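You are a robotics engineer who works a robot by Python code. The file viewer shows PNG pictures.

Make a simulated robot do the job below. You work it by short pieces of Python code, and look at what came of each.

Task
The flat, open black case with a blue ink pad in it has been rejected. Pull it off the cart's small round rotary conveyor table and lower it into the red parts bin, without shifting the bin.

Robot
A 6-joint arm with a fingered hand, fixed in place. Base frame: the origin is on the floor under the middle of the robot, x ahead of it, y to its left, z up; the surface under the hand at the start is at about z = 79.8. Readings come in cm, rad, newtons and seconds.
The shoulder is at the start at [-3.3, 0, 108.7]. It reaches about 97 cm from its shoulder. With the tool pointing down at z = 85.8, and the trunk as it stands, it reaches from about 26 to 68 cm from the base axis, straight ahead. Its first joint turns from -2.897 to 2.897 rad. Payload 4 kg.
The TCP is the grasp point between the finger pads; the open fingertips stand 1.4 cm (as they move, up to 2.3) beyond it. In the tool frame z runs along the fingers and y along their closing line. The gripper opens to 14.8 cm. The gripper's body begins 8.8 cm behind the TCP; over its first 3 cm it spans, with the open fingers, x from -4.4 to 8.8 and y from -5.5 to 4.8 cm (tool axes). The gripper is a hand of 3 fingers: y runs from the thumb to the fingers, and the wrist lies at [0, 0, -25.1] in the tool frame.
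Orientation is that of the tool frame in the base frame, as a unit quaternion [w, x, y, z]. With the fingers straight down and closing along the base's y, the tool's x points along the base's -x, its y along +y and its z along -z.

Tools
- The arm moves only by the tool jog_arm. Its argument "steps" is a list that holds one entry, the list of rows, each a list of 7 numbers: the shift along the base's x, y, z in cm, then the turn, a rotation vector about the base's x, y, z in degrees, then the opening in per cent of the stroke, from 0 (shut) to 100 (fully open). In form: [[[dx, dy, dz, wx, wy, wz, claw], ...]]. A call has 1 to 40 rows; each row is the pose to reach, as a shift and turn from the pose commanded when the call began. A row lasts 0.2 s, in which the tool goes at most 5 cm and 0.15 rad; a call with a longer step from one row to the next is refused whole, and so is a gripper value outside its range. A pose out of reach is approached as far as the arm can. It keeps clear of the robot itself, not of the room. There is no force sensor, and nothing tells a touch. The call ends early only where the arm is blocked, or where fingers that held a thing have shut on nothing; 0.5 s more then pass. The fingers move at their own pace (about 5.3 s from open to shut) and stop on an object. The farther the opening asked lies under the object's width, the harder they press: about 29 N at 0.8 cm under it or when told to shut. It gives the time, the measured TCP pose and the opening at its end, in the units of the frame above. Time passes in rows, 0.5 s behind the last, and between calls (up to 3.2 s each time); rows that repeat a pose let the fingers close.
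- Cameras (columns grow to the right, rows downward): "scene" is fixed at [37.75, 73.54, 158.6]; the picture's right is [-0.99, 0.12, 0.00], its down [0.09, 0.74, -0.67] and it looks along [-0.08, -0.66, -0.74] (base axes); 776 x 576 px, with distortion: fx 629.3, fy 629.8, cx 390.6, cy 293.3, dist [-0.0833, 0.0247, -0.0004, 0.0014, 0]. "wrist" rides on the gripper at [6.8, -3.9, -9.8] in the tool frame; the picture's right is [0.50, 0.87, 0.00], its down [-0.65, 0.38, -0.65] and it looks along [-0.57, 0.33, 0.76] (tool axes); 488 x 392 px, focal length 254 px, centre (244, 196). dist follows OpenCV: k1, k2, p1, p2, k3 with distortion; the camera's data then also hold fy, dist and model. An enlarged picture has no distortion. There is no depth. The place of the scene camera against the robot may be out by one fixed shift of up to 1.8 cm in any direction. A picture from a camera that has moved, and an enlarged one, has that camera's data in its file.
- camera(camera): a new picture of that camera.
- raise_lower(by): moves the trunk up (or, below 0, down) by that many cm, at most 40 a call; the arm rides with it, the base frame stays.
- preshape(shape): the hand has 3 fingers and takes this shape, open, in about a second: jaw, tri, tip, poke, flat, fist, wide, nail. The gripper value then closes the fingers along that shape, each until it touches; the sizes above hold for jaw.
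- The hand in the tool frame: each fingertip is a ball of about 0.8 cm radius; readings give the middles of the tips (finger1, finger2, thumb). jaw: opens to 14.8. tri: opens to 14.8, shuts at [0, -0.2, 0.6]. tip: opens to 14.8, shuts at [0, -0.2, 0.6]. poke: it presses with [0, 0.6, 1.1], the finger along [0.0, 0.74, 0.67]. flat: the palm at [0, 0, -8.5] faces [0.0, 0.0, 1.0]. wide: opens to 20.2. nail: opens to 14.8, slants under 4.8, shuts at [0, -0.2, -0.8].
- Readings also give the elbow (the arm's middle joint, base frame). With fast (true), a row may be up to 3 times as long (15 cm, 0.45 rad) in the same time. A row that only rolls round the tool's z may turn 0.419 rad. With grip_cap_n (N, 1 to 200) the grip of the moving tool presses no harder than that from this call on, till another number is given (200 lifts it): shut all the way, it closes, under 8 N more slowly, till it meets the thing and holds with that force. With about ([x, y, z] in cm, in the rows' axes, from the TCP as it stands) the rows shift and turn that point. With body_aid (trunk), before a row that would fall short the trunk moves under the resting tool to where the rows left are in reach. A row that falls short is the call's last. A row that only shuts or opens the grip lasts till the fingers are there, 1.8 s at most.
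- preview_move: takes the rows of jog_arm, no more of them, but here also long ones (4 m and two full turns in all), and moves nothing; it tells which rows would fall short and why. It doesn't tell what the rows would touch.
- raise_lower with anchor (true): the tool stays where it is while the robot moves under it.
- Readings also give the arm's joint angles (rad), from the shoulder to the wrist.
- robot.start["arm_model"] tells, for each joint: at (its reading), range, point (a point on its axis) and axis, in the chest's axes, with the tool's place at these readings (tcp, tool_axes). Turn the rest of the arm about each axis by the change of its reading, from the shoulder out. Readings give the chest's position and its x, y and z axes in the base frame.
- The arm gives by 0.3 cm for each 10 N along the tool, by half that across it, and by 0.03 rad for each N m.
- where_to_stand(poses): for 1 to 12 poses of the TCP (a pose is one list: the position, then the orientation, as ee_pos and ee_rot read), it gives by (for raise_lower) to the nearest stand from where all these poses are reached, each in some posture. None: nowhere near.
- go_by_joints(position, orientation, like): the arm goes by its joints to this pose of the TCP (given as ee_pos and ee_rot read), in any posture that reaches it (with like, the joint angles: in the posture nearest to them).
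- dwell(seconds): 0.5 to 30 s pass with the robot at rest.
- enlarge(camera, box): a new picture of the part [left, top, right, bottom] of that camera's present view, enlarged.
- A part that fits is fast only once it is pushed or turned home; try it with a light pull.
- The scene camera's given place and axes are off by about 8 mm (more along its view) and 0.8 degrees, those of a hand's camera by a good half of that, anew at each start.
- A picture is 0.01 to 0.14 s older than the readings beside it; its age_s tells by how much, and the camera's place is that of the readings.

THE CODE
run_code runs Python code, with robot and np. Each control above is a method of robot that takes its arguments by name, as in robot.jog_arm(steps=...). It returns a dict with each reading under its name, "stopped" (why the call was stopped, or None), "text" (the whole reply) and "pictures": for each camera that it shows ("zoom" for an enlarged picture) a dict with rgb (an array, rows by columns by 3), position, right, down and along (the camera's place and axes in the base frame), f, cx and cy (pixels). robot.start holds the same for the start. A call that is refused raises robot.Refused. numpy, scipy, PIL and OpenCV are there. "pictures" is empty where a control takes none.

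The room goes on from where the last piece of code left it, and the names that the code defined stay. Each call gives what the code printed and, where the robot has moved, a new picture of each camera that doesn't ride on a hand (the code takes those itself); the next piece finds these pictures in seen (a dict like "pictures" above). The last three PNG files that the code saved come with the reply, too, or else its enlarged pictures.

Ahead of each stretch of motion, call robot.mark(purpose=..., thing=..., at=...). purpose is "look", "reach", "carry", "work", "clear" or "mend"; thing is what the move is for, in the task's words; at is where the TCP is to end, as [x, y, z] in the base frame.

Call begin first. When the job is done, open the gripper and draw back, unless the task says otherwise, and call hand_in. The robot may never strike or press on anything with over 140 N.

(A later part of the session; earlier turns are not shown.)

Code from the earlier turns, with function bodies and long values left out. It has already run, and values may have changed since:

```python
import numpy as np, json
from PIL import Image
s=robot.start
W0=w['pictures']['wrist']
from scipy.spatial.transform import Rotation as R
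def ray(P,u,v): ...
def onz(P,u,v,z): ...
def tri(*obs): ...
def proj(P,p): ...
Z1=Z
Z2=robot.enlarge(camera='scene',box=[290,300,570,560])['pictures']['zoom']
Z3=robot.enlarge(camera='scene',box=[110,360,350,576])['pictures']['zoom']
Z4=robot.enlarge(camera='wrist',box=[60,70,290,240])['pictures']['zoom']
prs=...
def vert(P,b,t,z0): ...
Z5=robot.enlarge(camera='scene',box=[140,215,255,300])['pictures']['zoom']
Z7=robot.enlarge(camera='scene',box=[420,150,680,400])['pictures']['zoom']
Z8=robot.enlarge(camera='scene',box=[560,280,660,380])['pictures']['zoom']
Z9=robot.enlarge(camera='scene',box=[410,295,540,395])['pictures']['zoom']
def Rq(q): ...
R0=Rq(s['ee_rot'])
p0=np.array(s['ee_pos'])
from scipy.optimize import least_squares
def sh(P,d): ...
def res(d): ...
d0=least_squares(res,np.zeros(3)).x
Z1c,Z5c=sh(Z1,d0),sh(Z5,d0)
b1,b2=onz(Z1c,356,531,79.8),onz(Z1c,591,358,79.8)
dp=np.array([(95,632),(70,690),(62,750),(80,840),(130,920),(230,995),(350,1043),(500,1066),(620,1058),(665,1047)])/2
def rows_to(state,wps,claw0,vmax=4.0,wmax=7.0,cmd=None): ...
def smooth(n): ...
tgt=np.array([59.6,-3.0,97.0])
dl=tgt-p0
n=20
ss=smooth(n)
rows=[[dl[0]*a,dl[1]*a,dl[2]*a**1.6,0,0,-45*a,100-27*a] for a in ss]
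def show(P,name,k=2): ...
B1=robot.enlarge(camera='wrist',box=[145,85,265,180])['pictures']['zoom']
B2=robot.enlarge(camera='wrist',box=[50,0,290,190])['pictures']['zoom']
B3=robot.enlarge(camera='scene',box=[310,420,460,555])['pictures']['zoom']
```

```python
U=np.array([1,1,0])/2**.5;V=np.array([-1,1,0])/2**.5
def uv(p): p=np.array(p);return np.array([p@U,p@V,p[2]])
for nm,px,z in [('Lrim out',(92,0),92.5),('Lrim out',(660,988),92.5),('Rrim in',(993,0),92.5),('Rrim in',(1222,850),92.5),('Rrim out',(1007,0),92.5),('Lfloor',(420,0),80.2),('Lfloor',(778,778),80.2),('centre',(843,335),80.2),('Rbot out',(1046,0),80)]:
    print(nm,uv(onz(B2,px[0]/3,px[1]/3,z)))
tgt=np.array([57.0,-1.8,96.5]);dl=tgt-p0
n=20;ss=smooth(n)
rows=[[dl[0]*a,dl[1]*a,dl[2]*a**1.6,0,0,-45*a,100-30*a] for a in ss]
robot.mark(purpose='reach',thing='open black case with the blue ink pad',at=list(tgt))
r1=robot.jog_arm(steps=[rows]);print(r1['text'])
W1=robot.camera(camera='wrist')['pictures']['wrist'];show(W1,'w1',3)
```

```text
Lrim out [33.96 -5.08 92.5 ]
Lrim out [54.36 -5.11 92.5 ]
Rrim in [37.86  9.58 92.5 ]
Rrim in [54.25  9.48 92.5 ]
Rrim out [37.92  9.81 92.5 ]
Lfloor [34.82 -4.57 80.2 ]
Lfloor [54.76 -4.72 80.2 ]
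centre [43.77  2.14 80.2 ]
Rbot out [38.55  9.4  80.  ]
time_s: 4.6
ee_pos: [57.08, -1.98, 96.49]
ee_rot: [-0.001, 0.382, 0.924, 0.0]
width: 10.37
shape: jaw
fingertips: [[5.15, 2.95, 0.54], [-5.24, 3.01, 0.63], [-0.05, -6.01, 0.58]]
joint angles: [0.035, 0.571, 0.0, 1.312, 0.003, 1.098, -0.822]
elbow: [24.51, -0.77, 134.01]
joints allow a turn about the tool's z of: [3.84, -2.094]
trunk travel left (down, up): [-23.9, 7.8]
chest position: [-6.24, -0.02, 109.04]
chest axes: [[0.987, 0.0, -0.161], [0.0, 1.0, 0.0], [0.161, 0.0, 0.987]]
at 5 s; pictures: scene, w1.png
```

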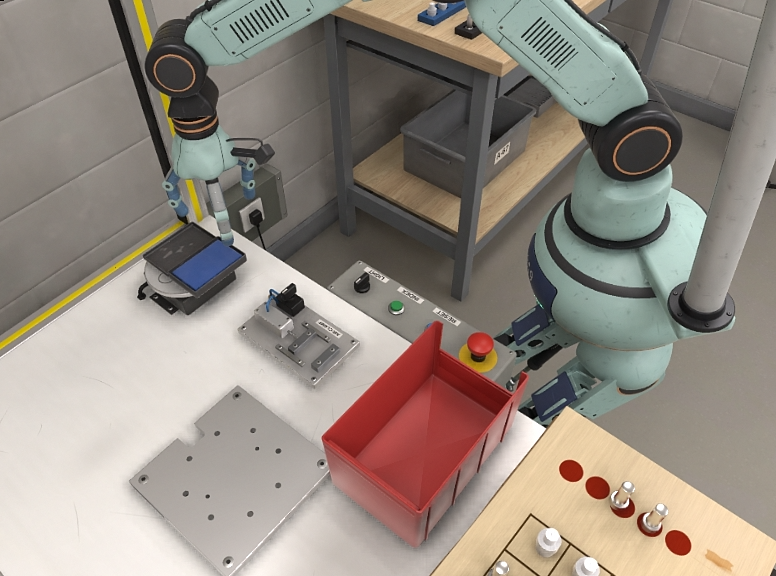

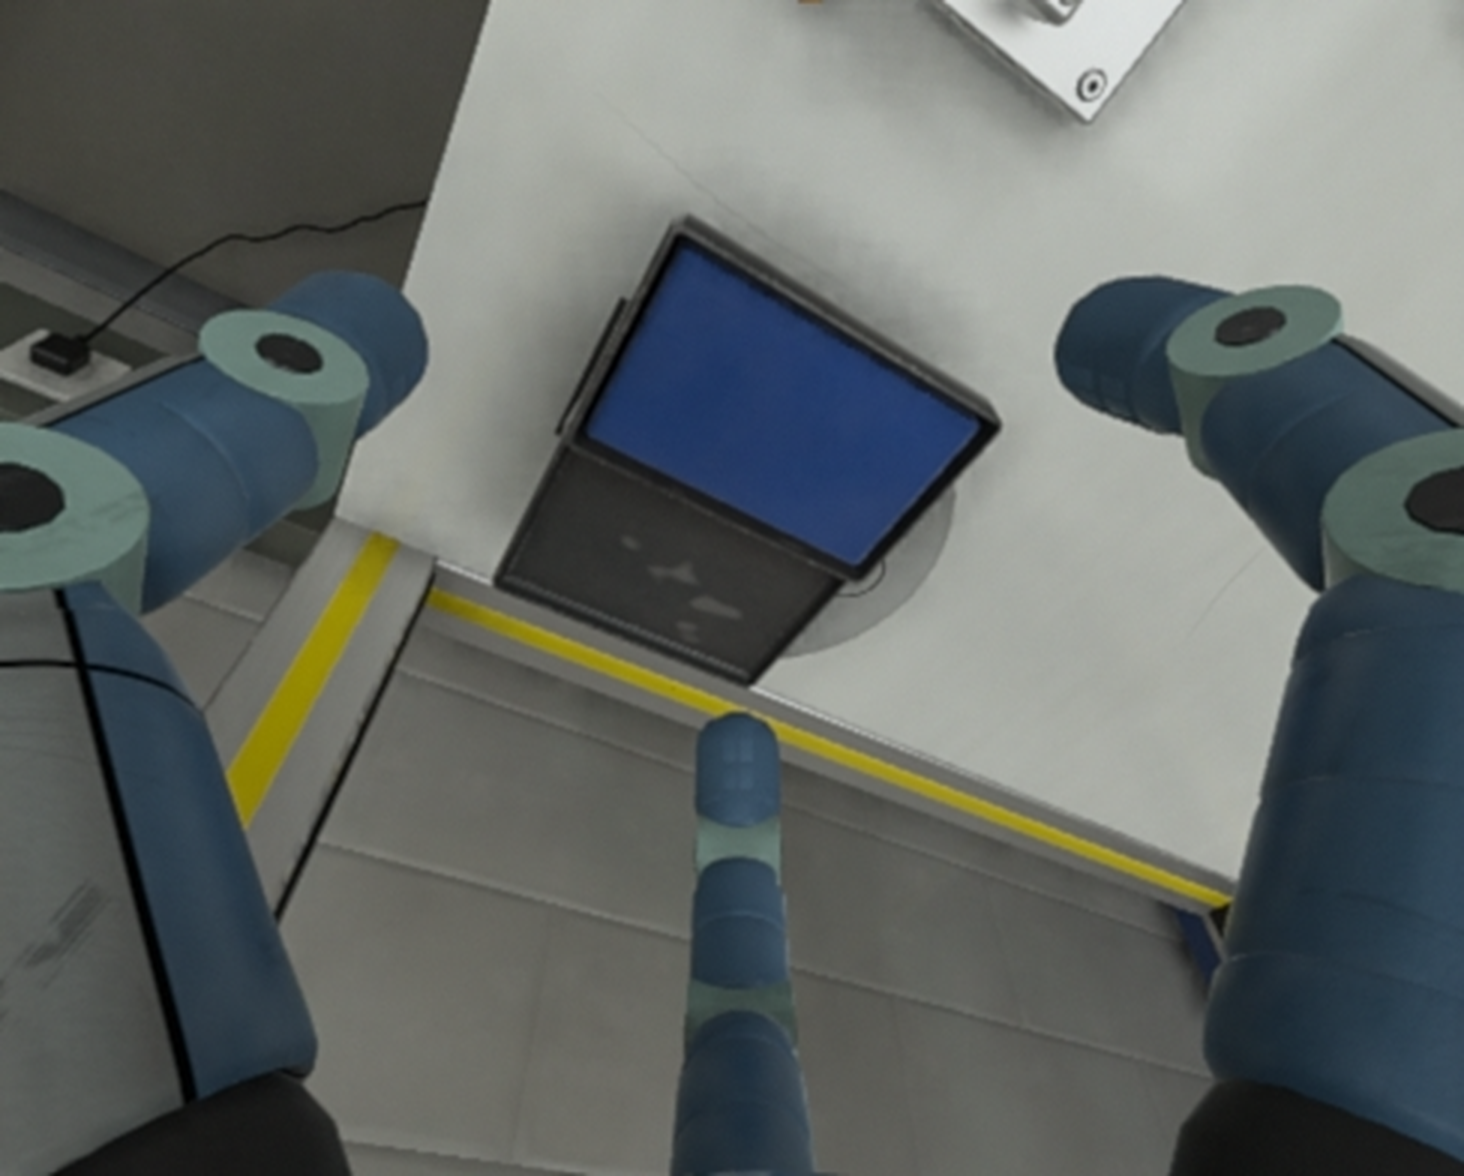

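```python
C1=robot.enlarge(camera='wrist',box=[150,62,350,236])['pictures']['zoom'];show(C1,'c1',3)
H1=robot.enlarge(camera='scene',box=[150,135,285,255])['pictures']['zoom'];show(H1,'h1',2)
K1=robot.enlarge(camera='scene',box=[230,275,370,395])['pictures']['zoom'];show(K1,'k1',2)
R1=Rq(r1['ee_rot']);p1=np.array(r1['ee_pos'])
for t in r1['fingertips']:
    w_=p1+R1.apply(t);print(proj(W1,w_)*3,proj(sh(H1,d0),w_)*2)
for t in s['fingertips']:
    w_=p0+R0.apply(t);print(proj(W0,w_)*2)
print({k:v for k,v in W1.items() if k!='rgb'})
```

```text
[1076.07  378.31] [ 817.44 1024.57]
[720.69 758.09] [380.18 754.85]
[351.38 376.97] [1020.41  597.14]
[841.75 201.06]
[491.38 542.67]
[135.55 198.95]
{'position': array([ 49.57,   0.26, 106.16]), 'right': array([ 0.26,  0.97, -0.  ]), 'down': array([ 0.73, -0.19,  0.65]), 'along': array([ 0.63, -0.17, -0.76]), 'f': 254.5, 'cx': 244.0, 'cy': 196.0, 'age_s': 0.054}
at 5 s; pictures: c1.png, h1.png, k1.png
```

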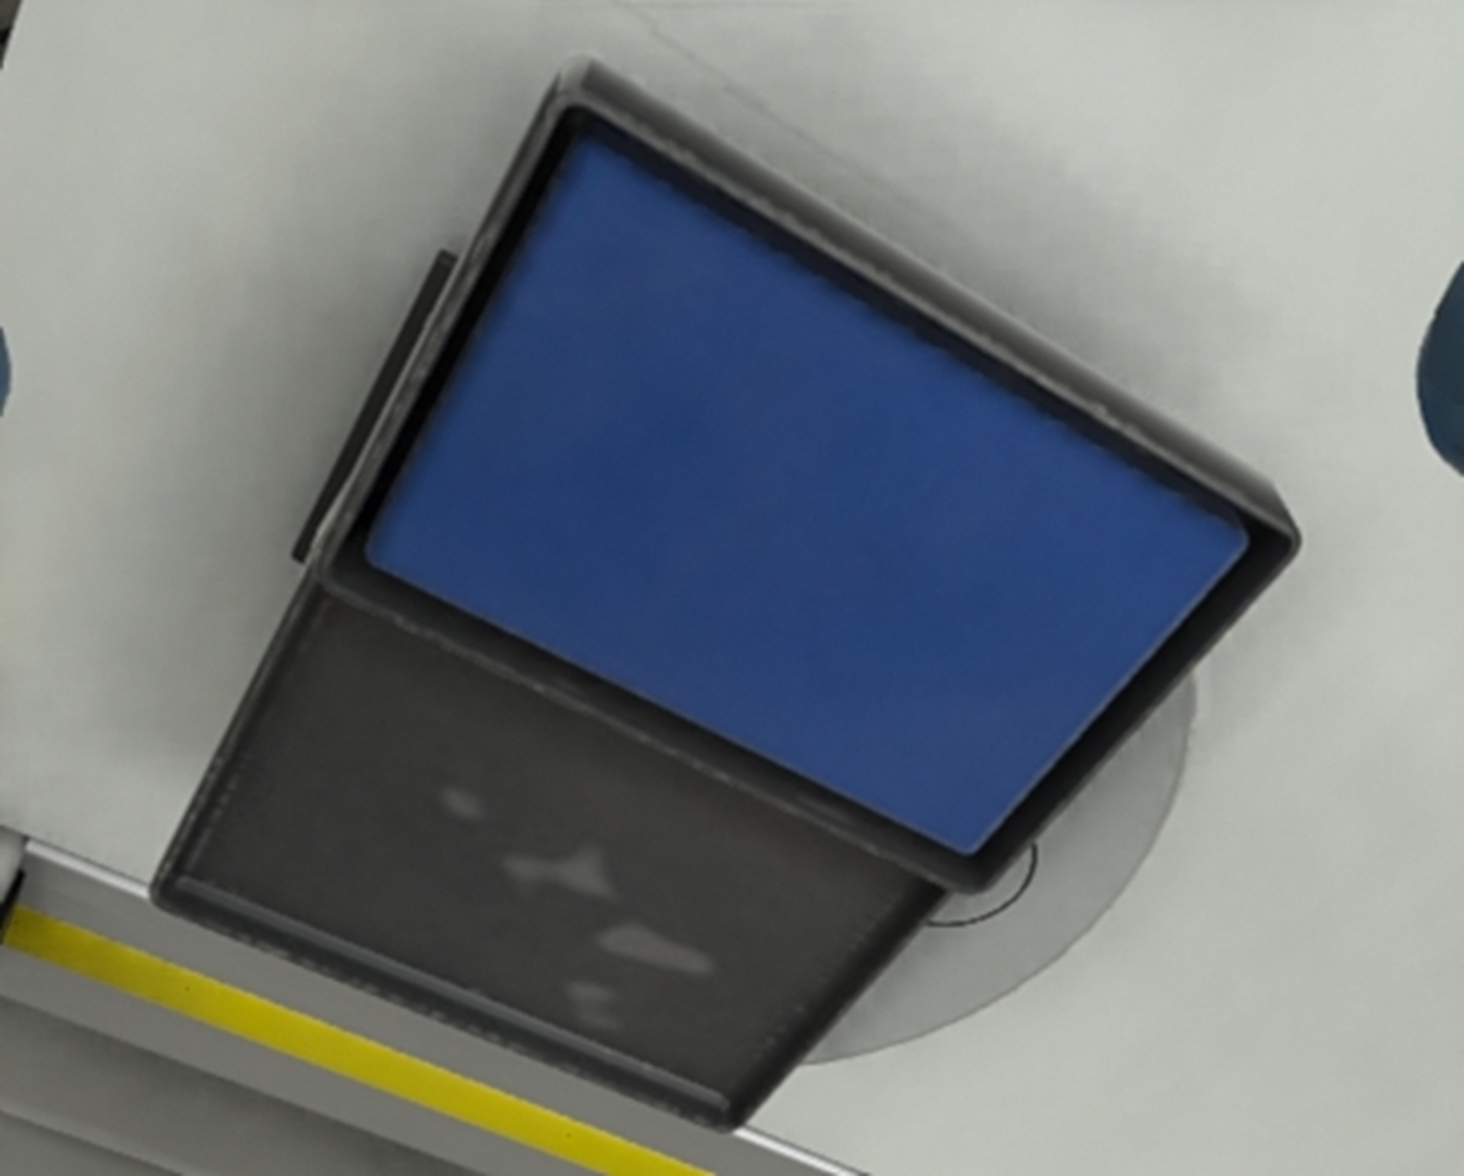

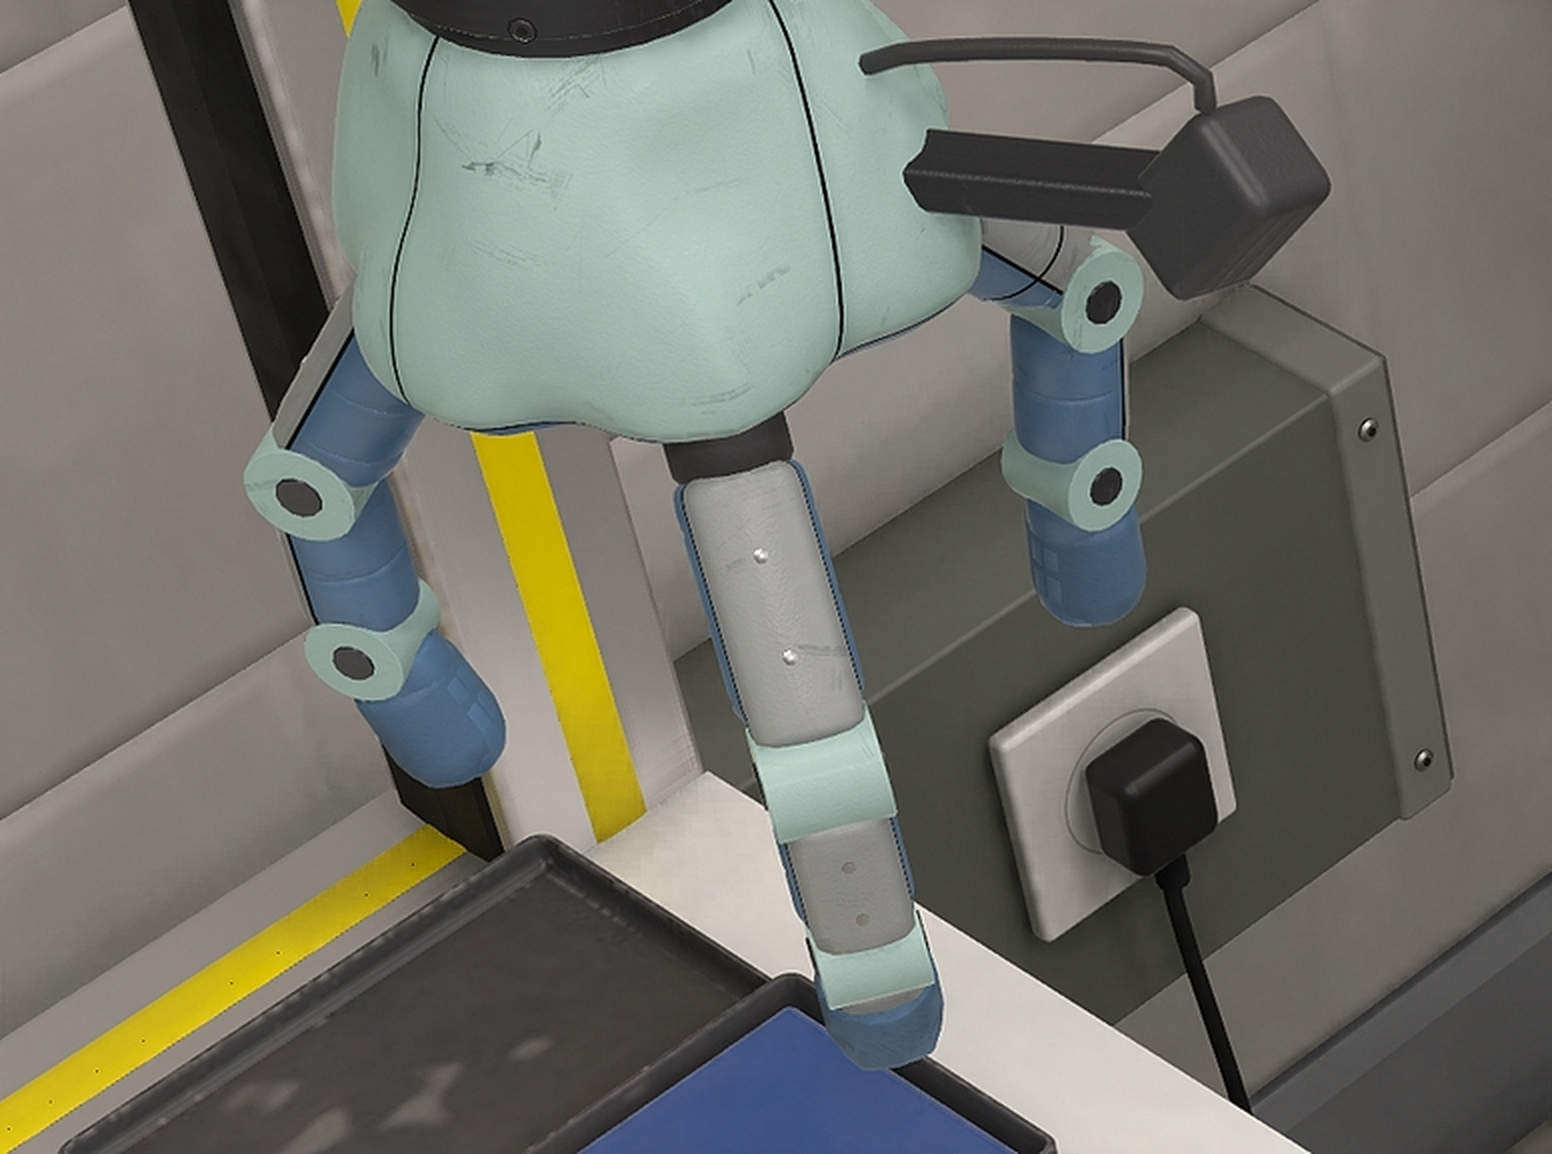

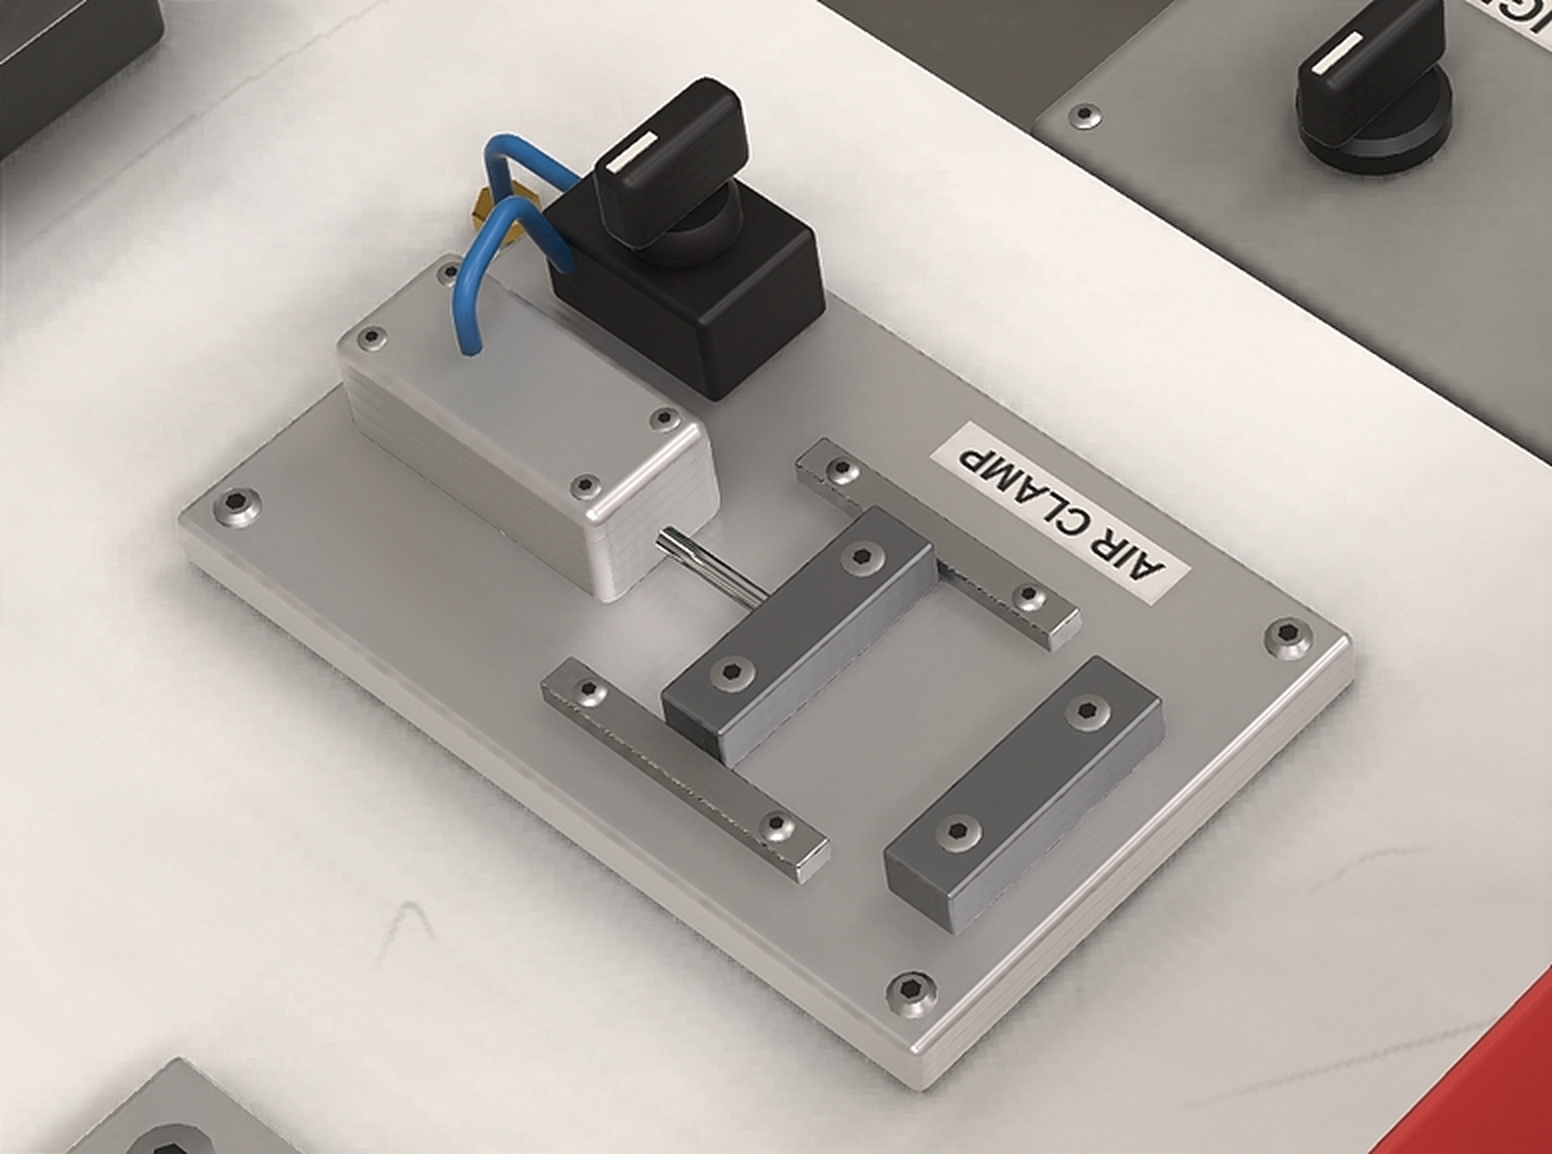

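```python
POSE={0:(p0,R0),1:(p1,R1)}
def cam(P,x,k=None):
    Q=dict(P)
    if k is None:
        Rr=R.from_rotvec(x[3:6]);Q['position']=P['position']+x[:3]
    else:
        Rk=POSE[k][1];Rr=R.from_rotvec(Rk.apply(x[9:12]));Q['position']=P['position']+Rk.apply(x[6:9])
    for a in('right','down','along'):Q[a]=Rr.apply(P[a])
    return Q
def o(P,k,u,v,sc): return (P,k,(u+.5)/sc-.5,(v+.5)/sc-.5)
world={}
for i,(a,b) in enumerate(prs): world['pl%d'%i]=([o(Z3,None,*a,1),o(Z4,0,*b,1)],.08)
world['clampA']=([o(K1,None,1288,633,2),o(W0,0,88,72,2)],.12)
world['dot']=([o(Z2,None,698,376,1),o(W0,0,671,64,2)],.1)
world['grid']=([o(Z2,None,610,472,1),o(W0,0,657,209,2)],.1)
world['binC']=([o(B3,None,1108,270,2),o(B2,0,843,335,3)],.15)
world['clampB']=([o(K1,None,236,501,2),o(W1,1,1093,86,3)],.05)
world['cart']=([o(Z5,None,942,17,2),o(W1,1,335,515,3)],.15)
for nm,a,b,sg in [('spot',(697,403),(461,802),.05),('spot2',(320,586),(712,968),.06),('blueT',(1056,345),(366,555),.06),('blueL',(438,778),(970,855),.06),('padRbot',(1443,622),(588,56),.1),('padB',(752,1040),(1300,541),.08),('hingeB',(380,768),(975,893),.08),('hingeT',(1058,297),(322,580),.08),('padR',(1426,530),(562,92),.08),('lidL',(38,550),(732,1132),.08),('lidT',(708,105),(153,903),.08)]:
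    world[nm]=([o(Z5,None,*a,2),o(C1,1,*b,3)],sg)
FT={0:np.array(s['fingertips']),1:np.array(r1['fingertips'])}
tips=[(1,0,o(H1,None,884,1012,2)),(1,1,o(H1,None,449,730,2)),(1,2,o(H1,None,1090,574,2)),(0,0,o(Z8,None,393,458,1)),(0,1,o(Z9,None,230,465,1)),
 (1,0,o(W1,1,1120,352,3)),(1,1,o(W1,1,738,751,3)),(1,2,o(W1,1,364,345,3)),(0,1,o(W0,0,491,540,2))]
ER=np.array([[.866,.5,0],[-.866,.5,0],[0,-1,0]])
tA,tB,tC,tD=np.array([1,0,0]),np.array([.5,-.866,0]),np.array([-.5,.866,0]),np.array([.5,.866,0])
pins=[(1,2,1,tA,o(W1,1,289,353,3)),(1,2,0,tA,o(W1,1,10,497,3)),(1,0,1,tB,o(W1,1,1250,326,3)),(1,0,0,tB,o(W1,1,1464,497,3)),
(1,1,0,tD,o(H1,None,298,497,2)),(1,1,1,tD,o(H1,None,353,663,2)),(1,2,0,tA,o(H1,None,1103,302,2)),(1,2,1,tA,o(H1,None,1106,486,2)),
(0,2,1,tA,o(W0,0,83,184,2)),(0,2,0,tA,o(W0,0,38,331,2)),(0,0,1,tB,o(W0,0,909,188,2)),(0,0,0,tB,o(W0,0,970,333,2)),
(0,0,0,tC,o(Z8,None,367,241,1)),(0,0,1,tC,o(Z8,None,390,401,1)),(0,1,0,tD,o(Z9,None,394,222,1)),(0,1,1,tD,o(Z9,None,306,395,1))]
def perp(ob,x,p):
    oo,d=ray(cam(ob[0],x,ob[1]),ob[2],ob[3]);return np.cross(p-oo,d)
def wp(nm,x): return tri(*[(cam(b[0],x,b[1]),b[2],b[3]) for b in world[nm][0]])
def res(x):
    r=[x[:3]/1.2,x[3:6]/.012,x[6:9]/.35,x[9:12]/.007]
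    P={}
    for nm,(obs,sg) in world.items():
        p=P[nm]=wp(nm,x)[0]
        r+=[perp(b,x,p)/sg for b in obs]
    z=np.array([P['pl%d'%i][2] for i in range(3)]);r.append((z-z.mean())/.1)
    z=np.array([P[k][2] for k in('padB','hingeB','hingeT','padR')]);r.append((z-z.mean())/.15)
    r.append([(P['clampA'][2]-P['clampB'][2])/.2])
    for k,f,b in tips: r.append(perp(b,x,POSE[k][0]+POSE[k][1].apply(FT[k][f]))/.12)
    for k,f,j,t,b in pins:
        rr,zz=x[14+4*k+2*j:16+4*k+2*j]
        r.append(perp(b,x,POSE[k][0]+POSE[k][1].apply(ER[f]*rr+[0,0,zz]+t*x[12+j]))/(.1 if b[1] is None else .04))
    return np.concatenate(r)
x0=np.r_[np.zeros(12),1,.9,7,-4.5,8,-1.5,7,-4.5,7,-1.5]
f=least_squares(res,x0);X=f.x
print(f.cost,len(f.fun),X[:3],np.degrees(X[3:6]),X[6:9],np.degrees(X[9:12]),X[12:])
for nm in world: p,e=wp(nm,X);print(nm,p,uv(p),round(e[0],2))
```

```text
115.11965202345652 257 [ 0.2  -1.09  0.38] [ 0.35 -0.63  0.7 ] [-0.57 -0.04  0.13] [-0.23 -0.12 -0.26] [ 0.98  1.02  6.6  -4.76  7.7  -1.77  6.72 -4.87  6.39 -1.78]
pl0 [55.95 21.38 81.38] [ 54.68 -24.44  81.38] 0.03
pl1 [67.78 33.44 81.59] [ 71.57 -24.28  81.59] 0.03
pl2 [55.79 45.29 81.48] [71.48 -7.43 81.48] 0.04
pl3 [53.38 27.29 81.33] [ 57.04 -18.45  81.33] 0.02
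pl4 [49.83 30.83 81.33] [ 57.03 -13.44  81.33] 0.0
pl5 [58.39 27.27 81.43] [ 60.56 -22.01  81.43] 0.03
pl6 [61.91 30.86 81.47] [ 65.6  -21.96  81.47] 0.04
pl7 [61.92 35.86 81.47] [ 69.14 -18.42  81.47] 0.05
pl8 [58.3  39.42 81.54] [ 69.1  -13.35  81.54] 0.02
pl9 [53.33 39.43 81.41] [65.59 -9.83 81.41] 0.01
clampA [38.41 13.08 80.95] [ 36.4  -17.91  80.95] 0.1
dot [16.47 44.95 96.89] [43.43 20.14 96.89] 0.0
grid [21.95 49.13 97.06] [50.26 19.22 97.06] 0.05
binC [29.97 32.66 80.52] [44.29  1.9  80.52] 0.0
clampB [55.61  8.54 81.27] [ 45.36 -33.28  81.27] 0.04
cart [ 63.9  -21.08  79.76] [ 30.28 -60.09  79.76] 0.04
spot [64.7  -7.67 85.  ] [ 40.33 -51.17  85.  ] 0.01
spot2 [69.08 -4.79 85.01] [ 45.46 -52.24  85.01] 0.03
blueT [59.85 -7.14 86.  ] [ 37.27 -47.37  86.  ] 0.02
blueL [66.8  -0.23 86.05] [ 47.07 -47.39  86.05] 0.02
padRbot [54.98 -2.69 84.89] [ 36.97 -40.78  84.89] 0.04
padB [62.51  4.67 86.19] [ 47.51 -40.9   86.19] 0.05
hingeB [67.43 -0.27 86.23] [ 47.49 -47.87  86.23] 0.0
hingeT [59.83 -7.7  86.35] [ 36.86 -47.75  86.35] 0.02
padR [54.92 -2.9  86.32] [ 36.79 -40.89  86.32] 0.03
lidL [72.52 -5.29 85.57] [ 47.53 -55.02  85.57] 0.01
lidT [ 64.97 -12.83  85.57] [ 36.87 -55.01  85.57] 0.01
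at 5 s; pictures: none, as the robot has not moved
```

```python
def xyz(u,v,z): return U*u+V*v+np.array([0,0,z])
cmd=tgt.copy()
g=xyz(42.45,-44.35,88.4);dl=g-cmd
n=8;ss=smooth(n)
rows=[[dl[0]*min(1,a*1.15),dl[1]*min(1,a*1.15),dl[2]*a,0,0,0,70+12.5*min(1,a*1.5)] for a in ss]
robot.mark(purpose='reach',thing='open black case with the blue ink pad',at=list(xyz(42.45,-44.35,86.45)))
r2=robot.jog_arm(steps=[rows]);cmd=g;print(r2['text'])
W2=robot.camera(camera='wrist')['pictures']['wrist'];show(W2,'w2',3)
H2=robot.enlarge(camera='scene',box=[130,190,270,310])['pictures']['zoom'];show(H2,'h2',2)
POSE[2]=(np.array(r2['ee_pos']),Rq(r2['ee_rot']));FT[2]=np.array(r2['fingertips'])
print(uv(r2['ee_pos']))
for t in FT[2]:
    w_=POSE[2][0]+POSE[2][1].apply(t);print(uv(w_),proj(cam(W2,X,2),w_)*3+1,proj(cam(H2,X),w_)*2+.5)
for nm in ['spot','spot2','blueT','blueL','padB','hingeB','hingeT','padR','lidL','lidT','cart']: print(nm,proj(cam(W2,X,2),wp(nm,X)[0])*3+1)
for k,Wk in ((0,W0),(1,W1),(2,W2)): print(POSE[k][1].inv().apply(Wk['position']-POSE[k][0]))
```

```text
time_s: 6.6
ee_pos: [61.5, -1.47, 88.49]
ee_rot: [-0.001, 0.384, 0.923, -0.001]
width: 12.2
shape: jaw
fingertips: [[5.95, 3.39, 0.55], [-5.85, 3.42, 0.62], [0.0, -6.84, 0.66]]
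joint angles: [0.023, 0.798, 0.0, 1.121, 0.002, 1.063, -0.806]
elbow: [29.79, -0.61, 127.21]
joints allow a turn about the tool's z of: [3.665, -2.094]
trunk travel left (down, up): [-23.9, 7.8]
chest position: [-6.24, -0.02, 109.04]
chest axes: [[0.987, 0.0, -0.161], [0.0, 1.0, 0.0], [0.161, 0.0, 0.987]]
[ 42.45 -44.53  88.49]
[ 45.85 -38.59  87.94] [1196.64  323.31] [880.75 917.99]
[ 45.85 -50.39  87.85] [744.   774.96] [428.77 600.98]
[ 35.61 -44.5   87.85] [310.21 318.36] [1116.54  425.29]
spot [520.77 617.76]
spot2 [694.12 715.87]
blueT [419.54 459.97]
blueL [859.25 654.09]
padB [1101.86  443.51]
hingeB [862.54 679.28]
hingeT [385.11 476.28]
padR [511.33  75.04]
lidL [711.29 809.11]
lidT [322.75 682.02]
cart [143.38 564.33]
[ 6.79 -4.01 -9.63]
[ 6.92 -3.72 -9.65]
[ 6.85 -3.93 -9.57]
at 7 s; pictures: scene, w2.png, h2.png
```

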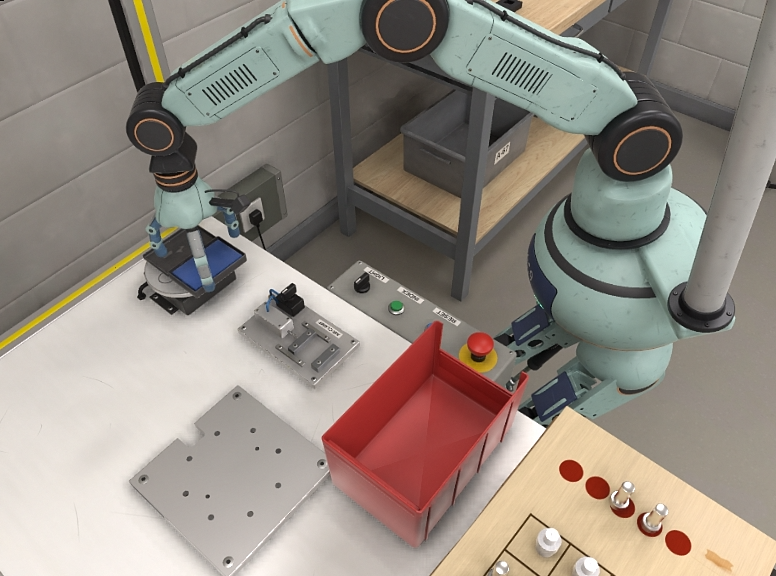

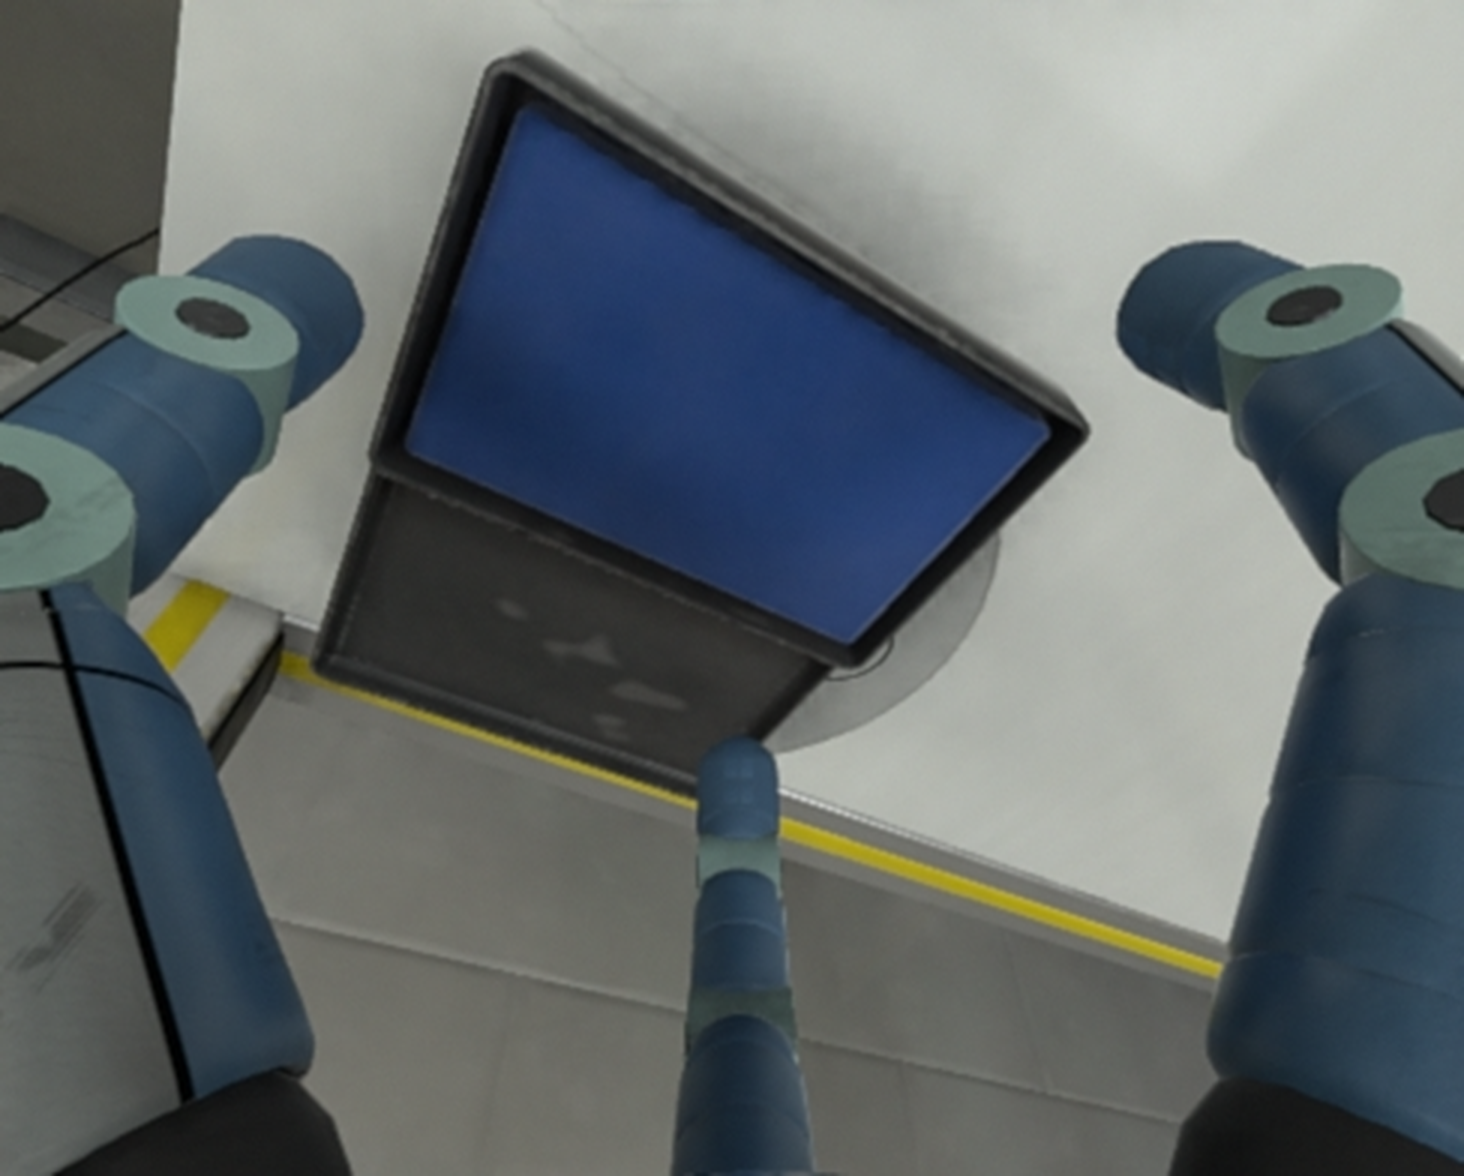

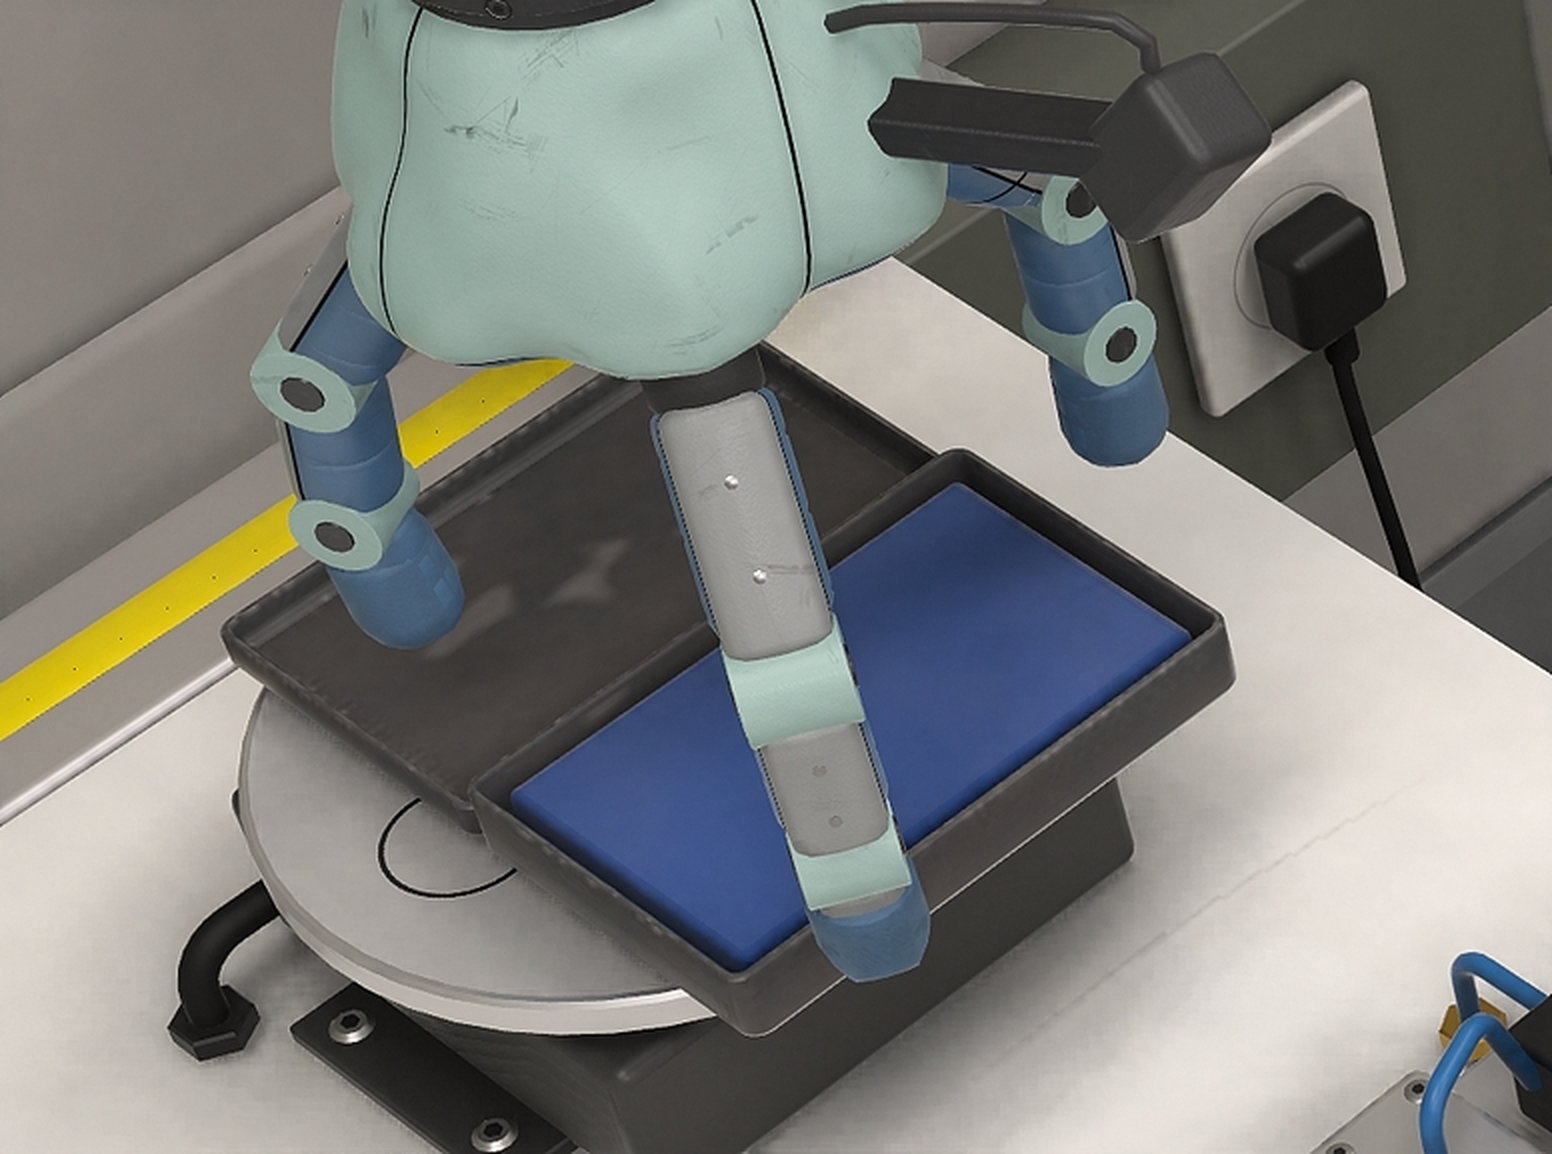

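```python
WK={0:W0,1:W1,2:W2}
MOUNT=np.mean([POSE[k][1].inv().apply(WK[k]['position']-POSE[k][0]) for k in WK],0);print(MOUNT)
for nm,b,sg in [('spot',(511,607),.05),('spot2',(686,705),.06),('blueT',(406,447),.06),('blueL',(849,645),.06),('padRbot',(527,47),.1),('padB',(1089,432),.08),('hingeB',(850,668),.08),('hingeT',(371,464),.08),('padR',(490,66),.08),('lidT',(312,670),.08)]:
    world[nm][0].append(o(W2,2,*b,3))
tips+=[(2,0,o(H2,None,872,925,2)),(2,1,o(H2,None,409,595,2)),(2,2,o(H2,None,1114,414,2)),(2,0,o(W2,2,1184,318,3)),(2,1,o(W2,2,738,775,3)),(2,2,o(W2,2,297,313,3))]
pins+=[(2,2,1,tA,o(W2,2,212,318,3)),(2,0,1,tB,o(W2,2,1304,306,3)),(2,1,0,tD,o(H2,None,302,394,2)),(2,1,1,tD,o(H2,None,334,537,2)),(2,2,1,tA,o(H2,None,1122,345,2)),(2,2,0,tA,o(W2,2,-6,497,3))]
def cam(P,x,k=None):
    Q=dict(P)
    if k is None:
        Rr=R.from_rotvec(x[3:6]);Q['position']=P['position']+x[:3]
    else:
        Rk=POSE[k][1];Rr=R.from_rotvec(Rk.apply(x[9:12]));Q['position']=pos(k,x)+Rk.apply(MOUNT+x[6:9])
    for a in('right','down','along'):Q[a]=Rr.apply(P[a])
    return Q
def pos(k,x): return POSE[k][0]+(x[26+3*k:29+3*k] if k<3 else 0)
def res(x):
    r=[x[:3]/1.2,x[3:6]/.012,x[6:9]/.35,x[9:12]/.007,x[26:]/.1]
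    P={}
    for nm,(obs,sg) in world.items():
        p=P[nm]=wp(nm,x)[0]
        r+=[perp(b,x,p)/sg for b in obs]
    z=np.array([P['pl%d'%i][2] for i in range(3)]);r.append((z-z.mean())/.1)
    z=np.array([P[k][2] for k in('padB','hingeB','hingeT','padR')]);r.append((z-z.mean())/.15)
    r.append([(P['clampA'][2]-P['clampB'][2])/.2])
    for k,f,b in tips: r.append(perp(b,x,pos(k,x)+POSE[k][1].apply(FT[k][f]))/.15)
    for k,f,j,t,b in pins:
        rr,zz=x[14+4*k+2*j:16+4*k+2*j]
        r.append(perp(b,x,pos(k,x)+POSE[k][1].apply(ER[f]*rr+[0,0,zz]+t*x[12+j]))/(.08 if b[1] is None else .05))
    return np.concatenate(r)
f=least_squares(res,np.r_[X,6.7,-4.8,7,-1.8,np.zeros(9)],loss='soft_l1');X=f.x
print(f.cost,len(f.fun),X[:3],np.degrees(X[3:6]),X[6:9],np.degrees(X[9:12]),X[12:26],X[26:])
for nm in world: p,e=wp(nm,X);print(nm,uv(p),np.array(e))
print(f.fun[-3*(len(pins)+len(tips)):].reshape(-1,3).round(1).tolist())
print('TCP',uv(pos(2,X)),'cmd',uv(cmd))
```

```text
[ 6.85 -3.89 -9.62]
37.985397366117475 332 [ 0.55 -1.14  0.29] [ 0.33 -0.35  0.6 ] [-0.61  0.08  0.11] [ 0.06  0.08 -0.16] [ 0.93  0.91  6.56 -4.77  7.71 -1.69  6.72 -4.82  6.44 -1.53  6.81 -4.94
  7.07 -1.63] [ 0.1   0.01  0.02 -0.12  0.   -0.01  0.   -0.   -0.01]
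pl0 [ 54.56 -24.35  81.39] [0.02 0.02]
pl1 [ 71.42 -24.22  81.53] [0.02 0.02]
pl2 [71.35 -7.4  81.4 ] [0.06 0.06]
pl3 [ 56.93 -18.38  81.33] [0.02 0.02]
pl4 [ 56.92 -13.38  81.33] [0. 0.]
pl5 [ 60.44 -21.93  81.42] [0.03 0.03]
pl6 [ 65.46 -21.89  81.43] [0.05 0.05]
pl7 [ 69.   -18.37  81.41] [0.05 0.05]
pl8 [ 68.97 -13.31  81.48] [0.01 0.01]
pl9 [65.47 -9.79 81.37] [0.02 0.02]
clampA [ 36.31 -17.83  81.02] [0.08 0.08]
dot [43.47 20.14 97.05] [0.02 0.02]
grid [50.27 19.21 97.16] [0.02 0.02]
binC [44.22  1.96 80.6 ] [0.01 0.01]
clampB [ 45.16 -33.25  81.12] [0.01 0.01]
cart [ 29.92 -60.27  79.38] [0.03 0.03]
spot [ 40.1  -51.21  84.76] [0.01 0.01 0.02]
spot2 [ 45.25 -52.26  84.77] [0.04 0.02 0.04]
blueT [ 37.03 -47.42  85.76] [0.02 0.02 0.  ]
blueL [ 46.88 -47.41  85.86] [0.04 0.02 0.03]
padRbot [ 36.73 -40.8   84.69] [0.02 0.04 0.04]
padB [ 47.34 -40.9   86.02] [0.06 0.04 0.03]
hingeB [ 47.28 -47.91  86.  ] [0.   0.02 0.01]
hingeT [ 36.63 -47.81  86.11] [0.03 0.01 0.02]
padR [ 36.56 -40.94  86.09] [0.03 0.04 0.05]
lidL [ 47.32 -55.06  85.32] [0. 0.]
lidT [ 36.6  -55.12  85.28] [0.   0.02 0.02]
[[1.2, 0.4, -0.1], [-0.0, 0.1, -0.1], [-0.0, 0.5, -0.7], [0.3, 0.1, -0.2], [0.1, -0.3, 0.2], [-0.1, -0.2, -0.1], [-0.1, -0.0, -0.1], [0.0, 0.1, -0.1], [-0.1, -0.5, -0.5], [0.8, 0.2, 0.1], [-0.5, -0.6, 0.4], [-1.1, 0.5, -0.8], [-0.5, 0.1, -0.2], [-0.3, -0.1, -0.4], [-0.6, 0.2, -0.2], [0.7, -3.8, 2.8], [-1.8, -0.0, -0.6], [3.5, 1.3, 2.7], [-1.8, 0.7, -1.0], [0.3, 0.7, -0.8], [0.0, -1.6, 2.0], [-1.6, 0.6, -1.2], [0.3, -1.6, 2.1], [-0.6, -0.2, -0.3], [0.2, 0.2, 0.1], [-0.5, -0.5, -0.4], [0.0, 0.1, 0.1], [0.1, 0.3, -0.3], [0.2, -0.1, -0.0], [-0.4, 0.2, -0.1], [-0.5, -0.4, 0.4], [0.3, -1.5, 1.2], [1.0, 1.1, 1.2], [0.3, 0.9, -0.9], [-0.2, -0.8, 0.8], [0.5, -0.6, 0.8], [-0.4, 0.2, -0.5]]
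TCP [ 42.45 -44.53  88.48] cmd [ 42.45 -44.35  88.4 ]
at 7 s; pictures: none, as the robot has not moved
```

```python
g=xyz(42.17,-44.28,86.2);dl=g-cmd
ss=smooth(4)
rows=[[dl[0]*min(1,a*2),dl[1]*min(1,a*2),dl[2]*a,0,0,0,82.5] for a in ss]+[[*dl,0,0,0,0]]
robot.mark(purpose='reach',thing='open black case with the blue ink pad',at=list(g))
r3=robot.jog_arm(steps=[rows],grip_cap_n=7);cmd=g;print(r3['text'])
W3=robot.camera(camera='wrist')['pictures']['wrist'];show(W3,'w3',3)
H3=robot.enlarge(camera='scene',box=[130,190,270,310])['pictures']['zoom'];show(H3,'h3',2)
def reg(k,r):
    POSE[k]=(np.array(r['ee_pos']),Rq(r['ee_rot']));FT[k]=np.array(r['fingertips'])
    print('TCP',uv(r['ee_pos']),'cmd',uv(cmd))
    for t in FT[k]: print(uv(POSE[k][0]+POSE[k][1].apply(t)),round(np.hypot(*t[:2]),2))
reg(3,r3)
```

```text
time_s: 10.5
ee_pos: [61.27, -1.54, 86.44]
ee_rot: [0.004, 0.383, 0.924, 0.001]
width: 8.94
shape: jaw
fingertips: [[4.1, 2.38, 0.63], [-4.48, 2.55, 0.49], [-0.02, -5.81, 0.6]]
joint angles: [0.024, 0.81, 0.0, 1.161, 0.002, 0.998, -0.808]
elbow: [29.66, -0.54, 126.85]
joints allow a turn about the tool's z of: [3.84, -2.094]
trunk travel left (down, up): [-23.9, 7.8]
chest position: [-6.28, -0.02, 109.04]
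chest axes: [[0.987, 0.0, -0.1606], [0.0, 1.0, 0.0], [0.1606, 0.0, 0.987]]
TCP [ 42.24 -44.41  86.44] cmd [ 42.17 -44.28  86.2 ]
[ 44.62 -40.32  85.79] 4.74
[ 44.79 -48.9   85.99] 5.15
[ 36.43 -44.43  85.81] 5.81
at 10 s; pictures: scene, w3.png, h3.png
```

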